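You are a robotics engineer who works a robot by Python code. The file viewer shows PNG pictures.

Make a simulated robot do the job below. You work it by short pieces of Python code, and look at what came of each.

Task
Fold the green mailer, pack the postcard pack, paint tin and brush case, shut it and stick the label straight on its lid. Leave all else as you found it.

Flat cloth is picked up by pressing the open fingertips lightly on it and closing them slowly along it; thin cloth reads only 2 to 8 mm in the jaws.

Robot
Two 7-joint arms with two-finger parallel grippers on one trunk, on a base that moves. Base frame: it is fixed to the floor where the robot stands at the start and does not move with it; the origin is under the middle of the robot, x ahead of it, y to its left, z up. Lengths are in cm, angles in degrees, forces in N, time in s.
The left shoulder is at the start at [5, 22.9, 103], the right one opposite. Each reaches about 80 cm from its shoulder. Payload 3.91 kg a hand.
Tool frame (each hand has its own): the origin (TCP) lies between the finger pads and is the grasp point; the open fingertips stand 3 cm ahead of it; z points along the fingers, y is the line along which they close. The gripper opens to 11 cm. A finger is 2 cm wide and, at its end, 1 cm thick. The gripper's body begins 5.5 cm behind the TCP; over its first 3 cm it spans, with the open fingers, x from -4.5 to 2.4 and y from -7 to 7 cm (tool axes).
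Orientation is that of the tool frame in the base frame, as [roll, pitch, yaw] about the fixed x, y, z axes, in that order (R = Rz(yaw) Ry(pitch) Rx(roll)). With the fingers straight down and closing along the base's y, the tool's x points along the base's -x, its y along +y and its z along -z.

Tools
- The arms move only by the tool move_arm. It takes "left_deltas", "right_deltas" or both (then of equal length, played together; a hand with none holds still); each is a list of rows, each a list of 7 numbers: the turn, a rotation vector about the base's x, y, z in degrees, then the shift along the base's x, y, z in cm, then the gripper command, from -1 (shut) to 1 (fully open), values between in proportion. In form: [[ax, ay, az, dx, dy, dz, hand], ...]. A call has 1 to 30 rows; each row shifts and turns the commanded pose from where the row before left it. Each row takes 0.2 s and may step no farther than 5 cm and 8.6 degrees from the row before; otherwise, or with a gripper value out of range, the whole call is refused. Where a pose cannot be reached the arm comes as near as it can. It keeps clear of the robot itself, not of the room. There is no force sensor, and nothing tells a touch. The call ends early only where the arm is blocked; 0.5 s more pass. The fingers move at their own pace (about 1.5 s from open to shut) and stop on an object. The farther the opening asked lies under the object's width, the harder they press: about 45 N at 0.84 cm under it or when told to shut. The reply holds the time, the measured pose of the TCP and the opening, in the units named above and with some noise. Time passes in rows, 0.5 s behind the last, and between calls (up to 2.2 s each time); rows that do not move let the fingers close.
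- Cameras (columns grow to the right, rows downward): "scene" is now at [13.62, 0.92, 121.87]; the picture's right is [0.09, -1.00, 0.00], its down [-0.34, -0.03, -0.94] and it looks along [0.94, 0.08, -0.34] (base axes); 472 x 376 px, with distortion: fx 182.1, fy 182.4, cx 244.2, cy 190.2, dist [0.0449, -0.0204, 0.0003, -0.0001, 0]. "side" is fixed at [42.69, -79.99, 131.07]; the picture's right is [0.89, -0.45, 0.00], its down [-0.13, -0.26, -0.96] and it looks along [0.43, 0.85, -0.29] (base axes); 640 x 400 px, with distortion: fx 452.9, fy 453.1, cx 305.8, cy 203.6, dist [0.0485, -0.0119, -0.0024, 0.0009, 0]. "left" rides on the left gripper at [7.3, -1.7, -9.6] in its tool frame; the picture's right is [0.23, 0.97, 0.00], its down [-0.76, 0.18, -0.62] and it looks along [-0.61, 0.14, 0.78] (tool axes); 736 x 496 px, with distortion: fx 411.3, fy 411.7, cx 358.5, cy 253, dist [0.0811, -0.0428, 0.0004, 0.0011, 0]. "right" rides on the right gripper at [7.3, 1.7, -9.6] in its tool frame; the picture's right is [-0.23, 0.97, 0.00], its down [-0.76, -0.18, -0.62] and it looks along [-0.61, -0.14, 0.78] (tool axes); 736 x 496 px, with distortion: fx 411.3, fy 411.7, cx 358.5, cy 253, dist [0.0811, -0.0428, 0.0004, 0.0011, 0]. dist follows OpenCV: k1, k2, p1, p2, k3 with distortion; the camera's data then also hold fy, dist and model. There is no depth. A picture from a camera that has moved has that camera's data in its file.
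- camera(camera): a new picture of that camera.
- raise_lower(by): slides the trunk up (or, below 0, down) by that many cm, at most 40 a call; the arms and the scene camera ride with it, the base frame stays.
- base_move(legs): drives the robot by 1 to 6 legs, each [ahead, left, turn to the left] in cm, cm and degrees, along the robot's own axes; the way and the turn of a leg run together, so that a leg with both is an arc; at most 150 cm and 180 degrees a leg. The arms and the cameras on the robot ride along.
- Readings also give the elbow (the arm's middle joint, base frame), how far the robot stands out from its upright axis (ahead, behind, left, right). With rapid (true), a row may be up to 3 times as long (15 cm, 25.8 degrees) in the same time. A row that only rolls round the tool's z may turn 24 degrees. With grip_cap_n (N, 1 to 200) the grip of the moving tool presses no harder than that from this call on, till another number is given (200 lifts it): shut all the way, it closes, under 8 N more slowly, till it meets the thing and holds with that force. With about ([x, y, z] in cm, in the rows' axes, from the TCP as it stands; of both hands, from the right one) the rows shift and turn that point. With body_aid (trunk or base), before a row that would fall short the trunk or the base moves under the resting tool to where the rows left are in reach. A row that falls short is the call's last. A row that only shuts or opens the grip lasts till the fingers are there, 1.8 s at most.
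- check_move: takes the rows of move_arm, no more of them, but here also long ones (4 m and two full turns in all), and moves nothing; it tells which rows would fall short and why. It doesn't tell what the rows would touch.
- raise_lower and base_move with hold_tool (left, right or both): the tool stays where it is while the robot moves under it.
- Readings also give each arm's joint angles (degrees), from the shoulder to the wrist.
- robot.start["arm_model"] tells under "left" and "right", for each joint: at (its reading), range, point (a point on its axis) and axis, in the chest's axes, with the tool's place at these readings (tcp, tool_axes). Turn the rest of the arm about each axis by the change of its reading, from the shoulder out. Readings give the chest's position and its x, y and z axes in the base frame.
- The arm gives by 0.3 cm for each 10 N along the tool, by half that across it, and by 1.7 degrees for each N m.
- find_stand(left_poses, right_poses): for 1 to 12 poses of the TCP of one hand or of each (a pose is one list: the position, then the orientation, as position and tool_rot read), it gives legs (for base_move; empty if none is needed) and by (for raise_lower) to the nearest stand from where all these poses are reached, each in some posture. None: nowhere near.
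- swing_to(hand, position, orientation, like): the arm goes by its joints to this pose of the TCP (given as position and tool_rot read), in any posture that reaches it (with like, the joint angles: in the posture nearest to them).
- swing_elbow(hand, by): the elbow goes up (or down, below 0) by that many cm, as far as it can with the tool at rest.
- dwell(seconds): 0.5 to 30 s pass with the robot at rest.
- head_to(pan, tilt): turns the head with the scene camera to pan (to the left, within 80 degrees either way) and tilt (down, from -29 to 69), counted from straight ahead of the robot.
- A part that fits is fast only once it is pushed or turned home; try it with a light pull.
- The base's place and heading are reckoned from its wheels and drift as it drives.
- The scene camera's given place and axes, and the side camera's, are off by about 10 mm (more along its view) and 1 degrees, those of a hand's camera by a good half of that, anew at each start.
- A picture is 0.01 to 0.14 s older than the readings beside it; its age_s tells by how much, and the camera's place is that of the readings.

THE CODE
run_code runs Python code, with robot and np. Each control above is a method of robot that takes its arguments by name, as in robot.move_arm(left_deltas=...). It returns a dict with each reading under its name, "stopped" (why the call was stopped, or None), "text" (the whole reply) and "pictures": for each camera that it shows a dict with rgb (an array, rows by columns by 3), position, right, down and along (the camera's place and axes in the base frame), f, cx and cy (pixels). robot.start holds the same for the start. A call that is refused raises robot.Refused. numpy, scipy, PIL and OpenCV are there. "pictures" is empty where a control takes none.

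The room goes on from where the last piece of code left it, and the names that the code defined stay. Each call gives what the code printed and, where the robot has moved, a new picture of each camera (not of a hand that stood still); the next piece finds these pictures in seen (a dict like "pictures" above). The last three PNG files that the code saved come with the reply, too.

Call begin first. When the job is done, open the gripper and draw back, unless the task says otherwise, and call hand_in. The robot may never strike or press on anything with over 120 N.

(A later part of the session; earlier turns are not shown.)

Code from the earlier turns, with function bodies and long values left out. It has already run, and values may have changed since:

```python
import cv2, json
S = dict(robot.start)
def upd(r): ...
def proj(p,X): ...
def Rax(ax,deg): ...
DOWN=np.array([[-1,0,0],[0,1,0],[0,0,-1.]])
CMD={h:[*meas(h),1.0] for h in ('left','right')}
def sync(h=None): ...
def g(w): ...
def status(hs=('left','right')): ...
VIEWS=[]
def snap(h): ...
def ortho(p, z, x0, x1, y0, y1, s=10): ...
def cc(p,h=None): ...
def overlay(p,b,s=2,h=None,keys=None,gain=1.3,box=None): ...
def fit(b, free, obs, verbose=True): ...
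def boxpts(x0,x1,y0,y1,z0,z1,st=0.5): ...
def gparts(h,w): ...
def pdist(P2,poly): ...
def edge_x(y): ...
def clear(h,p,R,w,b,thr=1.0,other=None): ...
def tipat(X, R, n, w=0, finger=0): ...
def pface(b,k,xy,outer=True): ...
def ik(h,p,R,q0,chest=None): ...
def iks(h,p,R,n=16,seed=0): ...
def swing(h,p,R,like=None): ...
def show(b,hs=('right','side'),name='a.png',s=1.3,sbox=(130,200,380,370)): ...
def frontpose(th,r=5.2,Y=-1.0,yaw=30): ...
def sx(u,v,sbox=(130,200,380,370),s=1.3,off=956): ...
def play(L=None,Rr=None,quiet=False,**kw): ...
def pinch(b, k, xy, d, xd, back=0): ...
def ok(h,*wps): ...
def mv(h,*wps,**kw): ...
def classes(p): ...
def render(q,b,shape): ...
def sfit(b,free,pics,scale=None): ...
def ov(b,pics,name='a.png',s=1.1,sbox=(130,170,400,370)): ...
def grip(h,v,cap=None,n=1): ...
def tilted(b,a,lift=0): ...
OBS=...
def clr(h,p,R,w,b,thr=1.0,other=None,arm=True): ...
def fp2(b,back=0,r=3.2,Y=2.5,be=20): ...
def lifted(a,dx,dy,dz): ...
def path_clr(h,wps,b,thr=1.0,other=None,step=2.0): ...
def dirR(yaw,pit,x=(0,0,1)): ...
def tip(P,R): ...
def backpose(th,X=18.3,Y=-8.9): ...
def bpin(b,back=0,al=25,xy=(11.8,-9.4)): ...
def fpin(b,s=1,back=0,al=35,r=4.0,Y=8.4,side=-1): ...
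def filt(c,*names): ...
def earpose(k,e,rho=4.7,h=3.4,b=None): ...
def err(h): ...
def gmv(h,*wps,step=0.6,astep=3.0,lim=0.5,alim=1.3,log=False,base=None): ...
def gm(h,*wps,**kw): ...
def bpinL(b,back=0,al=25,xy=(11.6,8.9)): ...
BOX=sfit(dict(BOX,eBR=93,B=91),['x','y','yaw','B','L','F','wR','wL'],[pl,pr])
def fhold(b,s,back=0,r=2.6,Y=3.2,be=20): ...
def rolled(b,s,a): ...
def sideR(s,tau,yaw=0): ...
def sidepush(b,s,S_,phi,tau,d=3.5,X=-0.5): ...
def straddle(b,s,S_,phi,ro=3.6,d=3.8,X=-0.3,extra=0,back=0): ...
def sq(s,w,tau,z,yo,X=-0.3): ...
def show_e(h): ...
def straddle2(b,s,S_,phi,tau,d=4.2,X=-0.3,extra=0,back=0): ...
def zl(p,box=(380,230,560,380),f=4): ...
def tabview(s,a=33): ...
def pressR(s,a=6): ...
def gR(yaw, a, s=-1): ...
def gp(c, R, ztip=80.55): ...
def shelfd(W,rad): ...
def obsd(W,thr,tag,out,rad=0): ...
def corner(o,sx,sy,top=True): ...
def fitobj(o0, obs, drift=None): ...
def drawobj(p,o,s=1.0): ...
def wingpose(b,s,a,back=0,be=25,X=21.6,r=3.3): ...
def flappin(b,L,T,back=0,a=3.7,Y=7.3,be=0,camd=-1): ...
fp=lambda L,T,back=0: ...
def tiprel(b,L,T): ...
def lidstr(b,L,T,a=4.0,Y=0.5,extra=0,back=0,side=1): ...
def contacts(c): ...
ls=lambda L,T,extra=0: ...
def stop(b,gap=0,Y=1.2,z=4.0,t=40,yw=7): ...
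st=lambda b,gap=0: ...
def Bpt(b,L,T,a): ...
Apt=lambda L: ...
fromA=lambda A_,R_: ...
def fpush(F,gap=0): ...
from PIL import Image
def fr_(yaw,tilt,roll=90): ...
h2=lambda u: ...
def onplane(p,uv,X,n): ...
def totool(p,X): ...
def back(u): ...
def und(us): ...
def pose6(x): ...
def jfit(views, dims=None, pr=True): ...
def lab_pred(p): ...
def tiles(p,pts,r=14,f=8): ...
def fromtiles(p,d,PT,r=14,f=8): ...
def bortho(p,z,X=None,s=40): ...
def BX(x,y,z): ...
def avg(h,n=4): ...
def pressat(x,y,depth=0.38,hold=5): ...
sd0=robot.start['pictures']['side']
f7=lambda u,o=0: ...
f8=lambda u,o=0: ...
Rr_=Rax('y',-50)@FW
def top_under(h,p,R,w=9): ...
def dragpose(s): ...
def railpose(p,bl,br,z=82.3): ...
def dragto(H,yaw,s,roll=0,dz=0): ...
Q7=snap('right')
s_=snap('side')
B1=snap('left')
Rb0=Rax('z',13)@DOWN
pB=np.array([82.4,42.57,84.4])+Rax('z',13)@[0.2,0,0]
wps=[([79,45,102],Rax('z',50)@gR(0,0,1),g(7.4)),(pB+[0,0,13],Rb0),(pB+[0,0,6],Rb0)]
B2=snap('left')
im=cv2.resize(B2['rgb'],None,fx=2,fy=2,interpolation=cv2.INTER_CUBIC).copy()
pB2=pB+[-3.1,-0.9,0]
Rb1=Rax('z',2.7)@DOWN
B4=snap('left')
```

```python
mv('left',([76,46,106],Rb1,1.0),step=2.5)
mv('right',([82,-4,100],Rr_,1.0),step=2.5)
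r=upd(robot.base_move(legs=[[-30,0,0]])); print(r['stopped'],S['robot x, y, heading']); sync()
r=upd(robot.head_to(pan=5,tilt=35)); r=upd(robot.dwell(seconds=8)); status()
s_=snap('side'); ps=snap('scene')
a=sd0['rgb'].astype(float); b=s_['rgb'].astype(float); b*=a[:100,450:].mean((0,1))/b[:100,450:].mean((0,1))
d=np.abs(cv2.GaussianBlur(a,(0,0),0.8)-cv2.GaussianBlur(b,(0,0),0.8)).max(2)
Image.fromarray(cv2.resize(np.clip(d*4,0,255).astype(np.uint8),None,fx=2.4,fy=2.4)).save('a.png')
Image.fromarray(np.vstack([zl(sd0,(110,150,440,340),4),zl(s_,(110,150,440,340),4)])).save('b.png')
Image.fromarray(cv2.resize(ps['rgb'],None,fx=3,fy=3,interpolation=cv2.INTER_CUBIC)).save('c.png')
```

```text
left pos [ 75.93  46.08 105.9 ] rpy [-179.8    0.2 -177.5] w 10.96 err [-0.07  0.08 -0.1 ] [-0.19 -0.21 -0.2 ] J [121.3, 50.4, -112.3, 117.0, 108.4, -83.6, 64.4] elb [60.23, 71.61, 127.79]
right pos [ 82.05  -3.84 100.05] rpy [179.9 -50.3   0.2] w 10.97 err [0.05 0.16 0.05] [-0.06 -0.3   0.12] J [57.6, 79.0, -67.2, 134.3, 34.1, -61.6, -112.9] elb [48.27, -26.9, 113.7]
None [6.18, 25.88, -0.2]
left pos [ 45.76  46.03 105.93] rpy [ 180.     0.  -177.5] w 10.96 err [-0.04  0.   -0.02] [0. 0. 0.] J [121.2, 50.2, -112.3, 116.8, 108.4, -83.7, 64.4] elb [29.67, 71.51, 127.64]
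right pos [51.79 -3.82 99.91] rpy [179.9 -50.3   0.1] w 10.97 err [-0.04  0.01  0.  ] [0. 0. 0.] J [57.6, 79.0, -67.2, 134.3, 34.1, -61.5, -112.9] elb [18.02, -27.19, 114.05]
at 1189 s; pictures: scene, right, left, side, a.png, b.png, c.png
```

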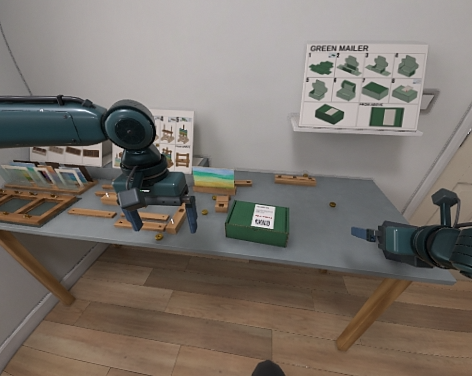

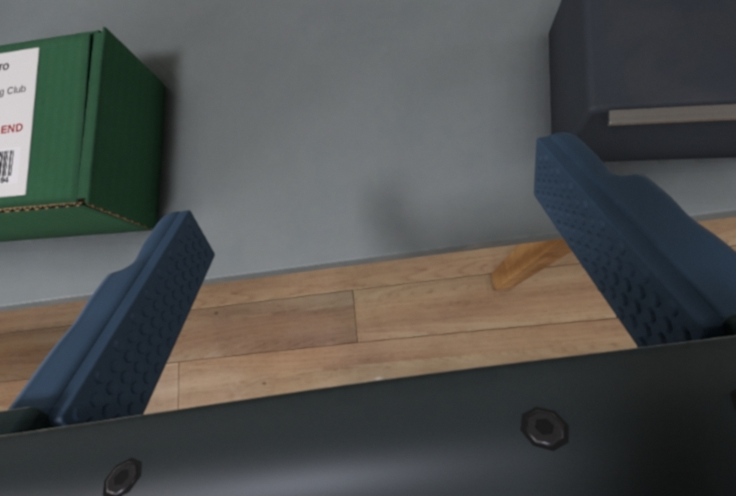

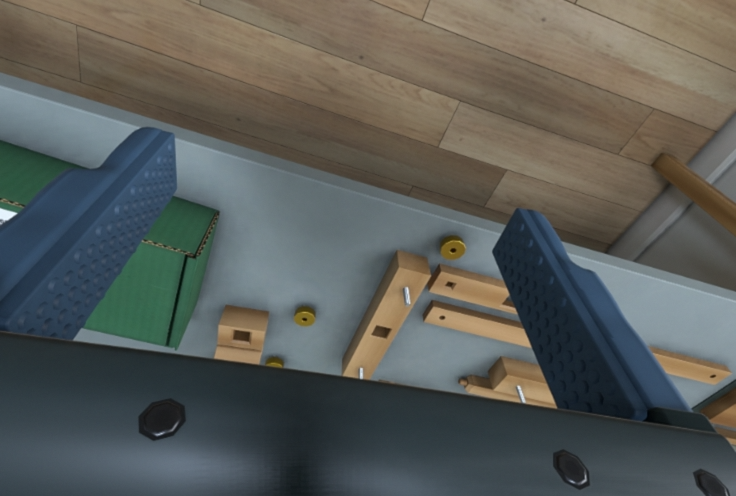

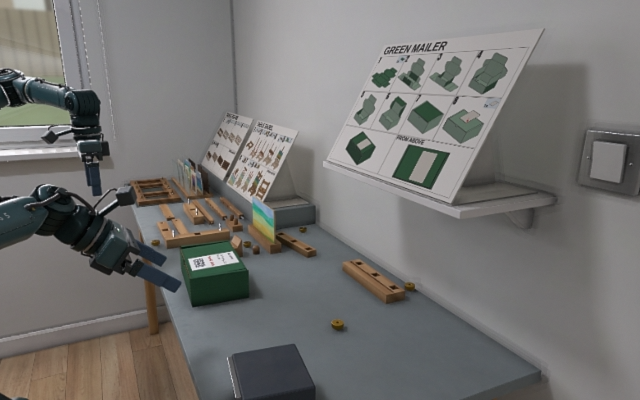

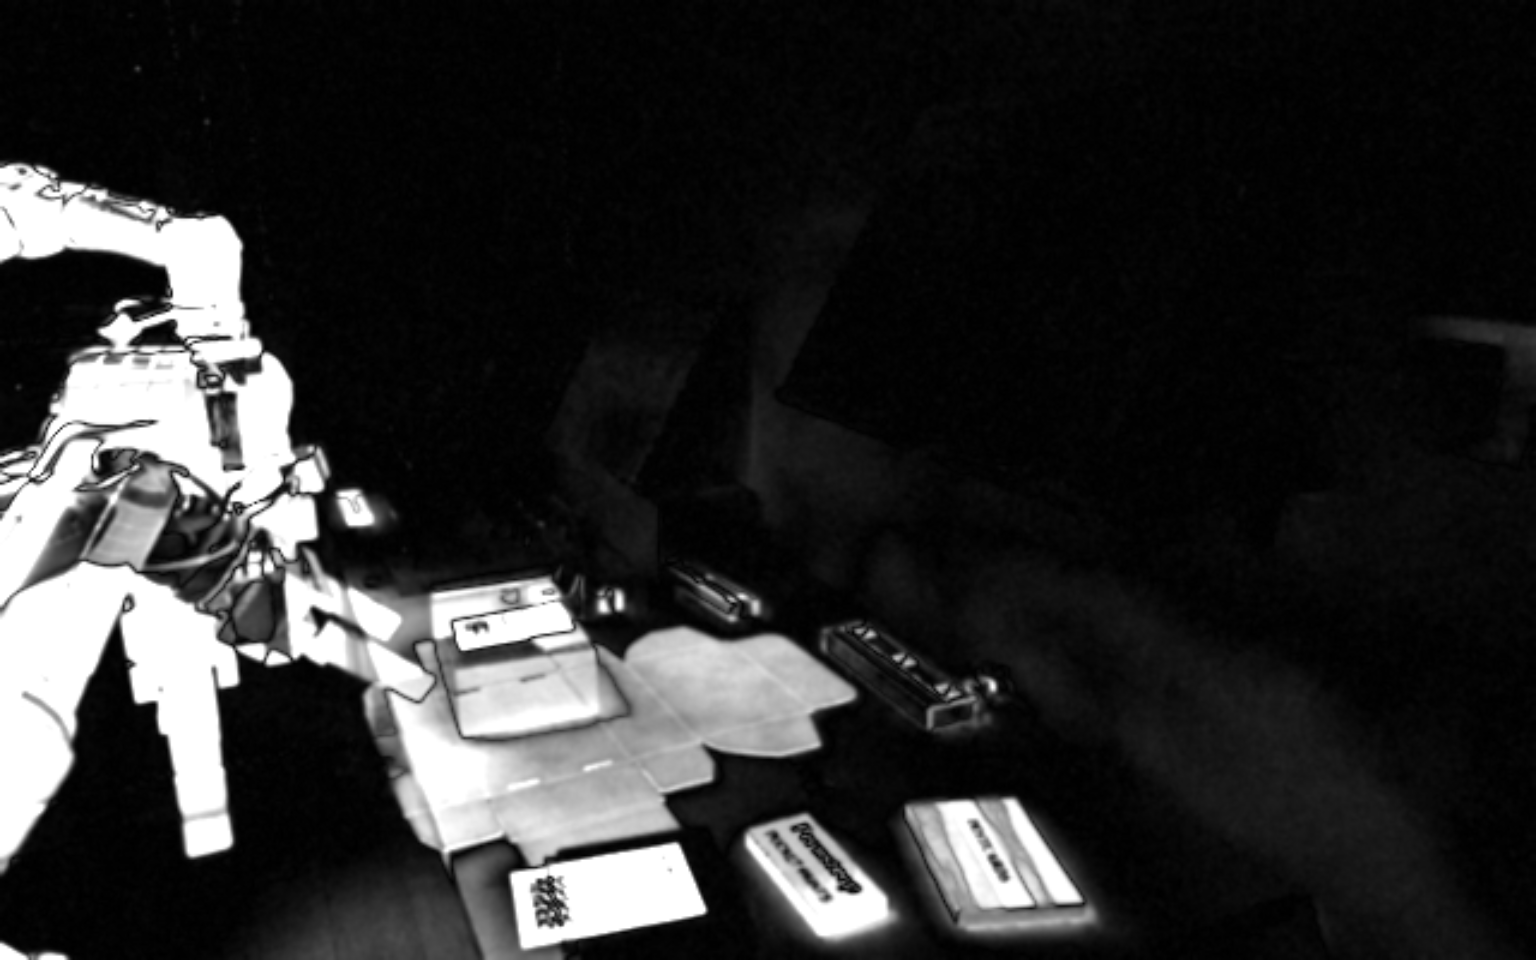

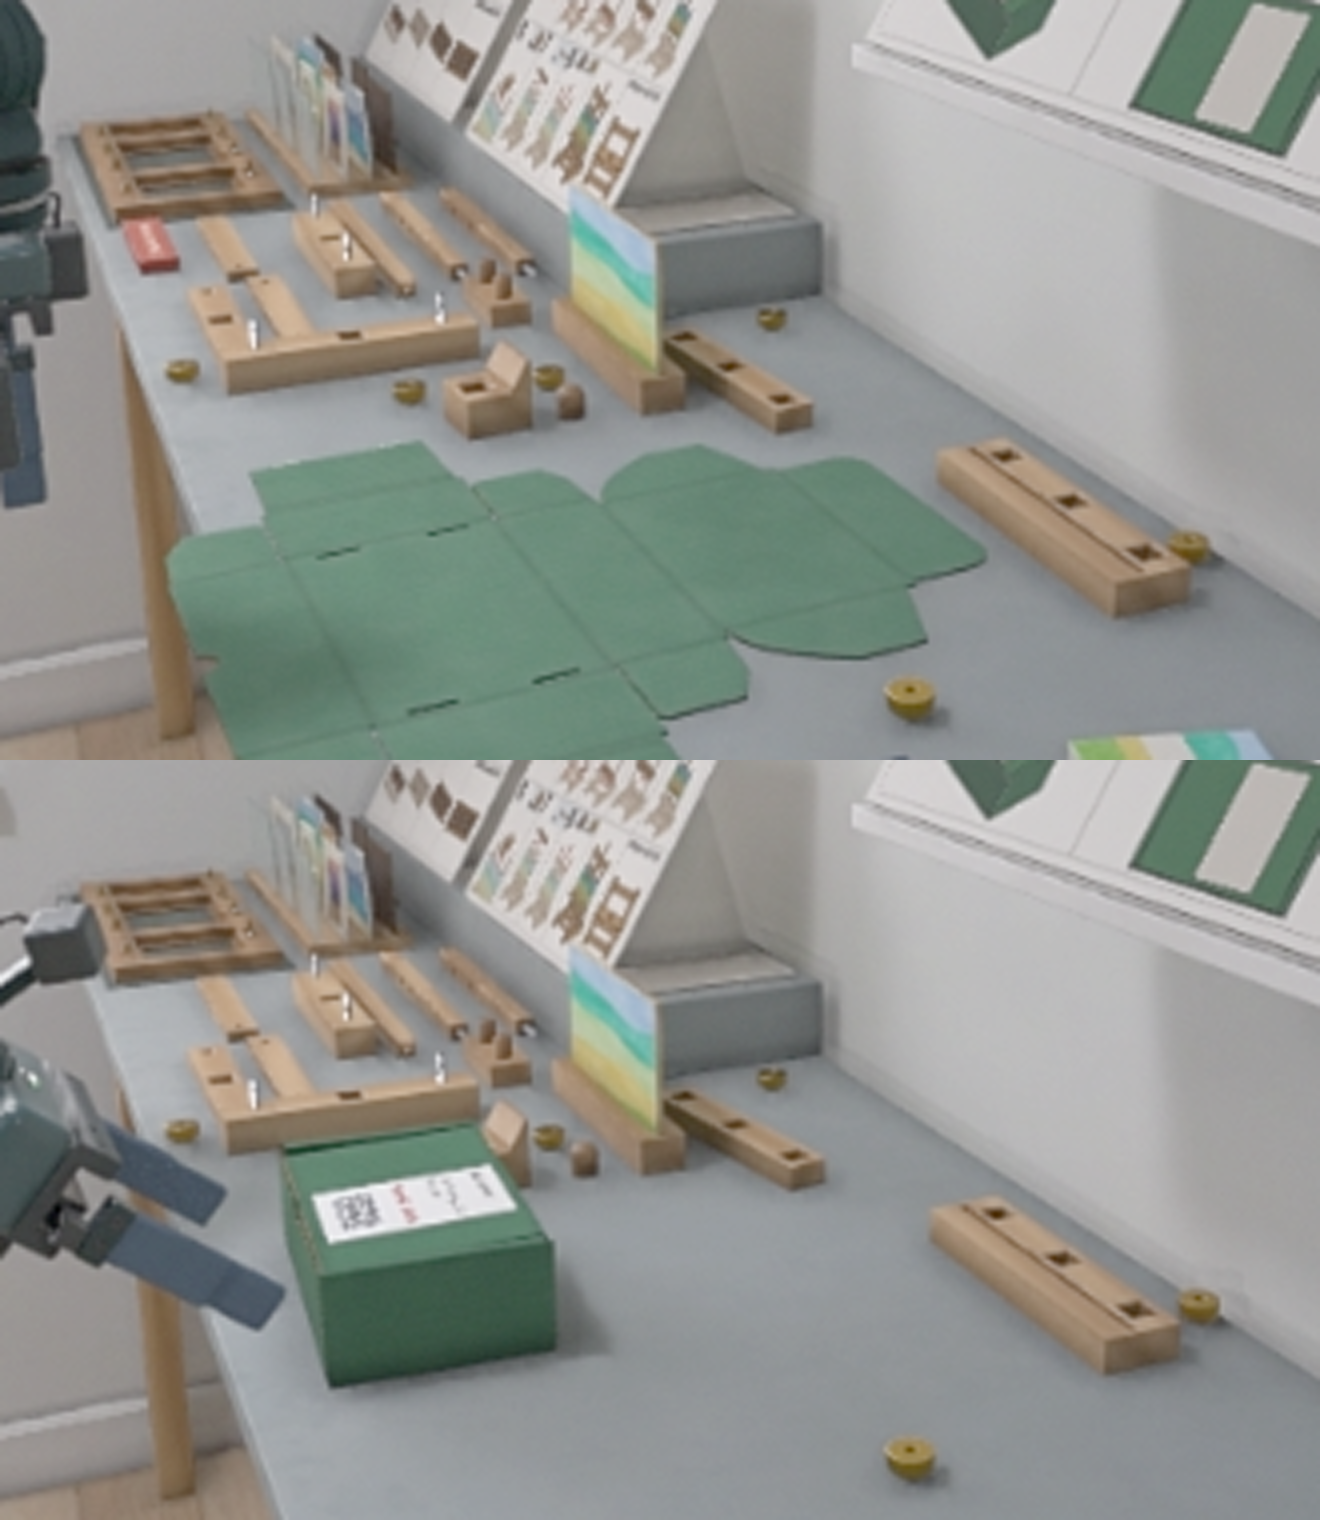

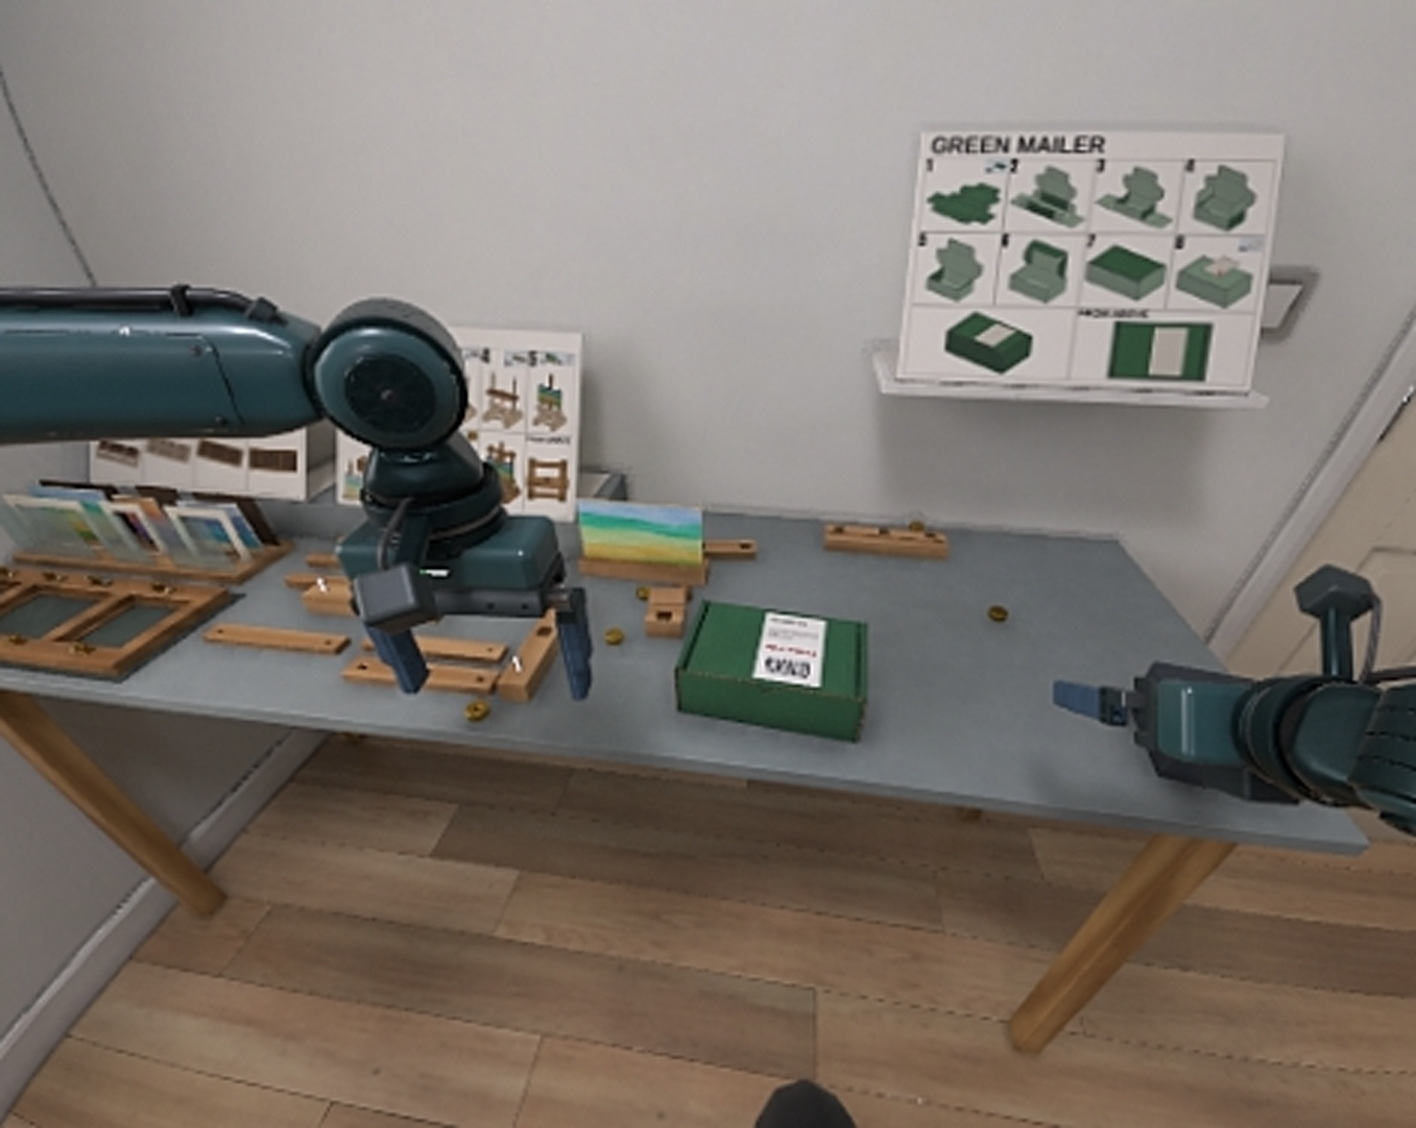

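Request:
hand_in()

```text
Handed in.
```

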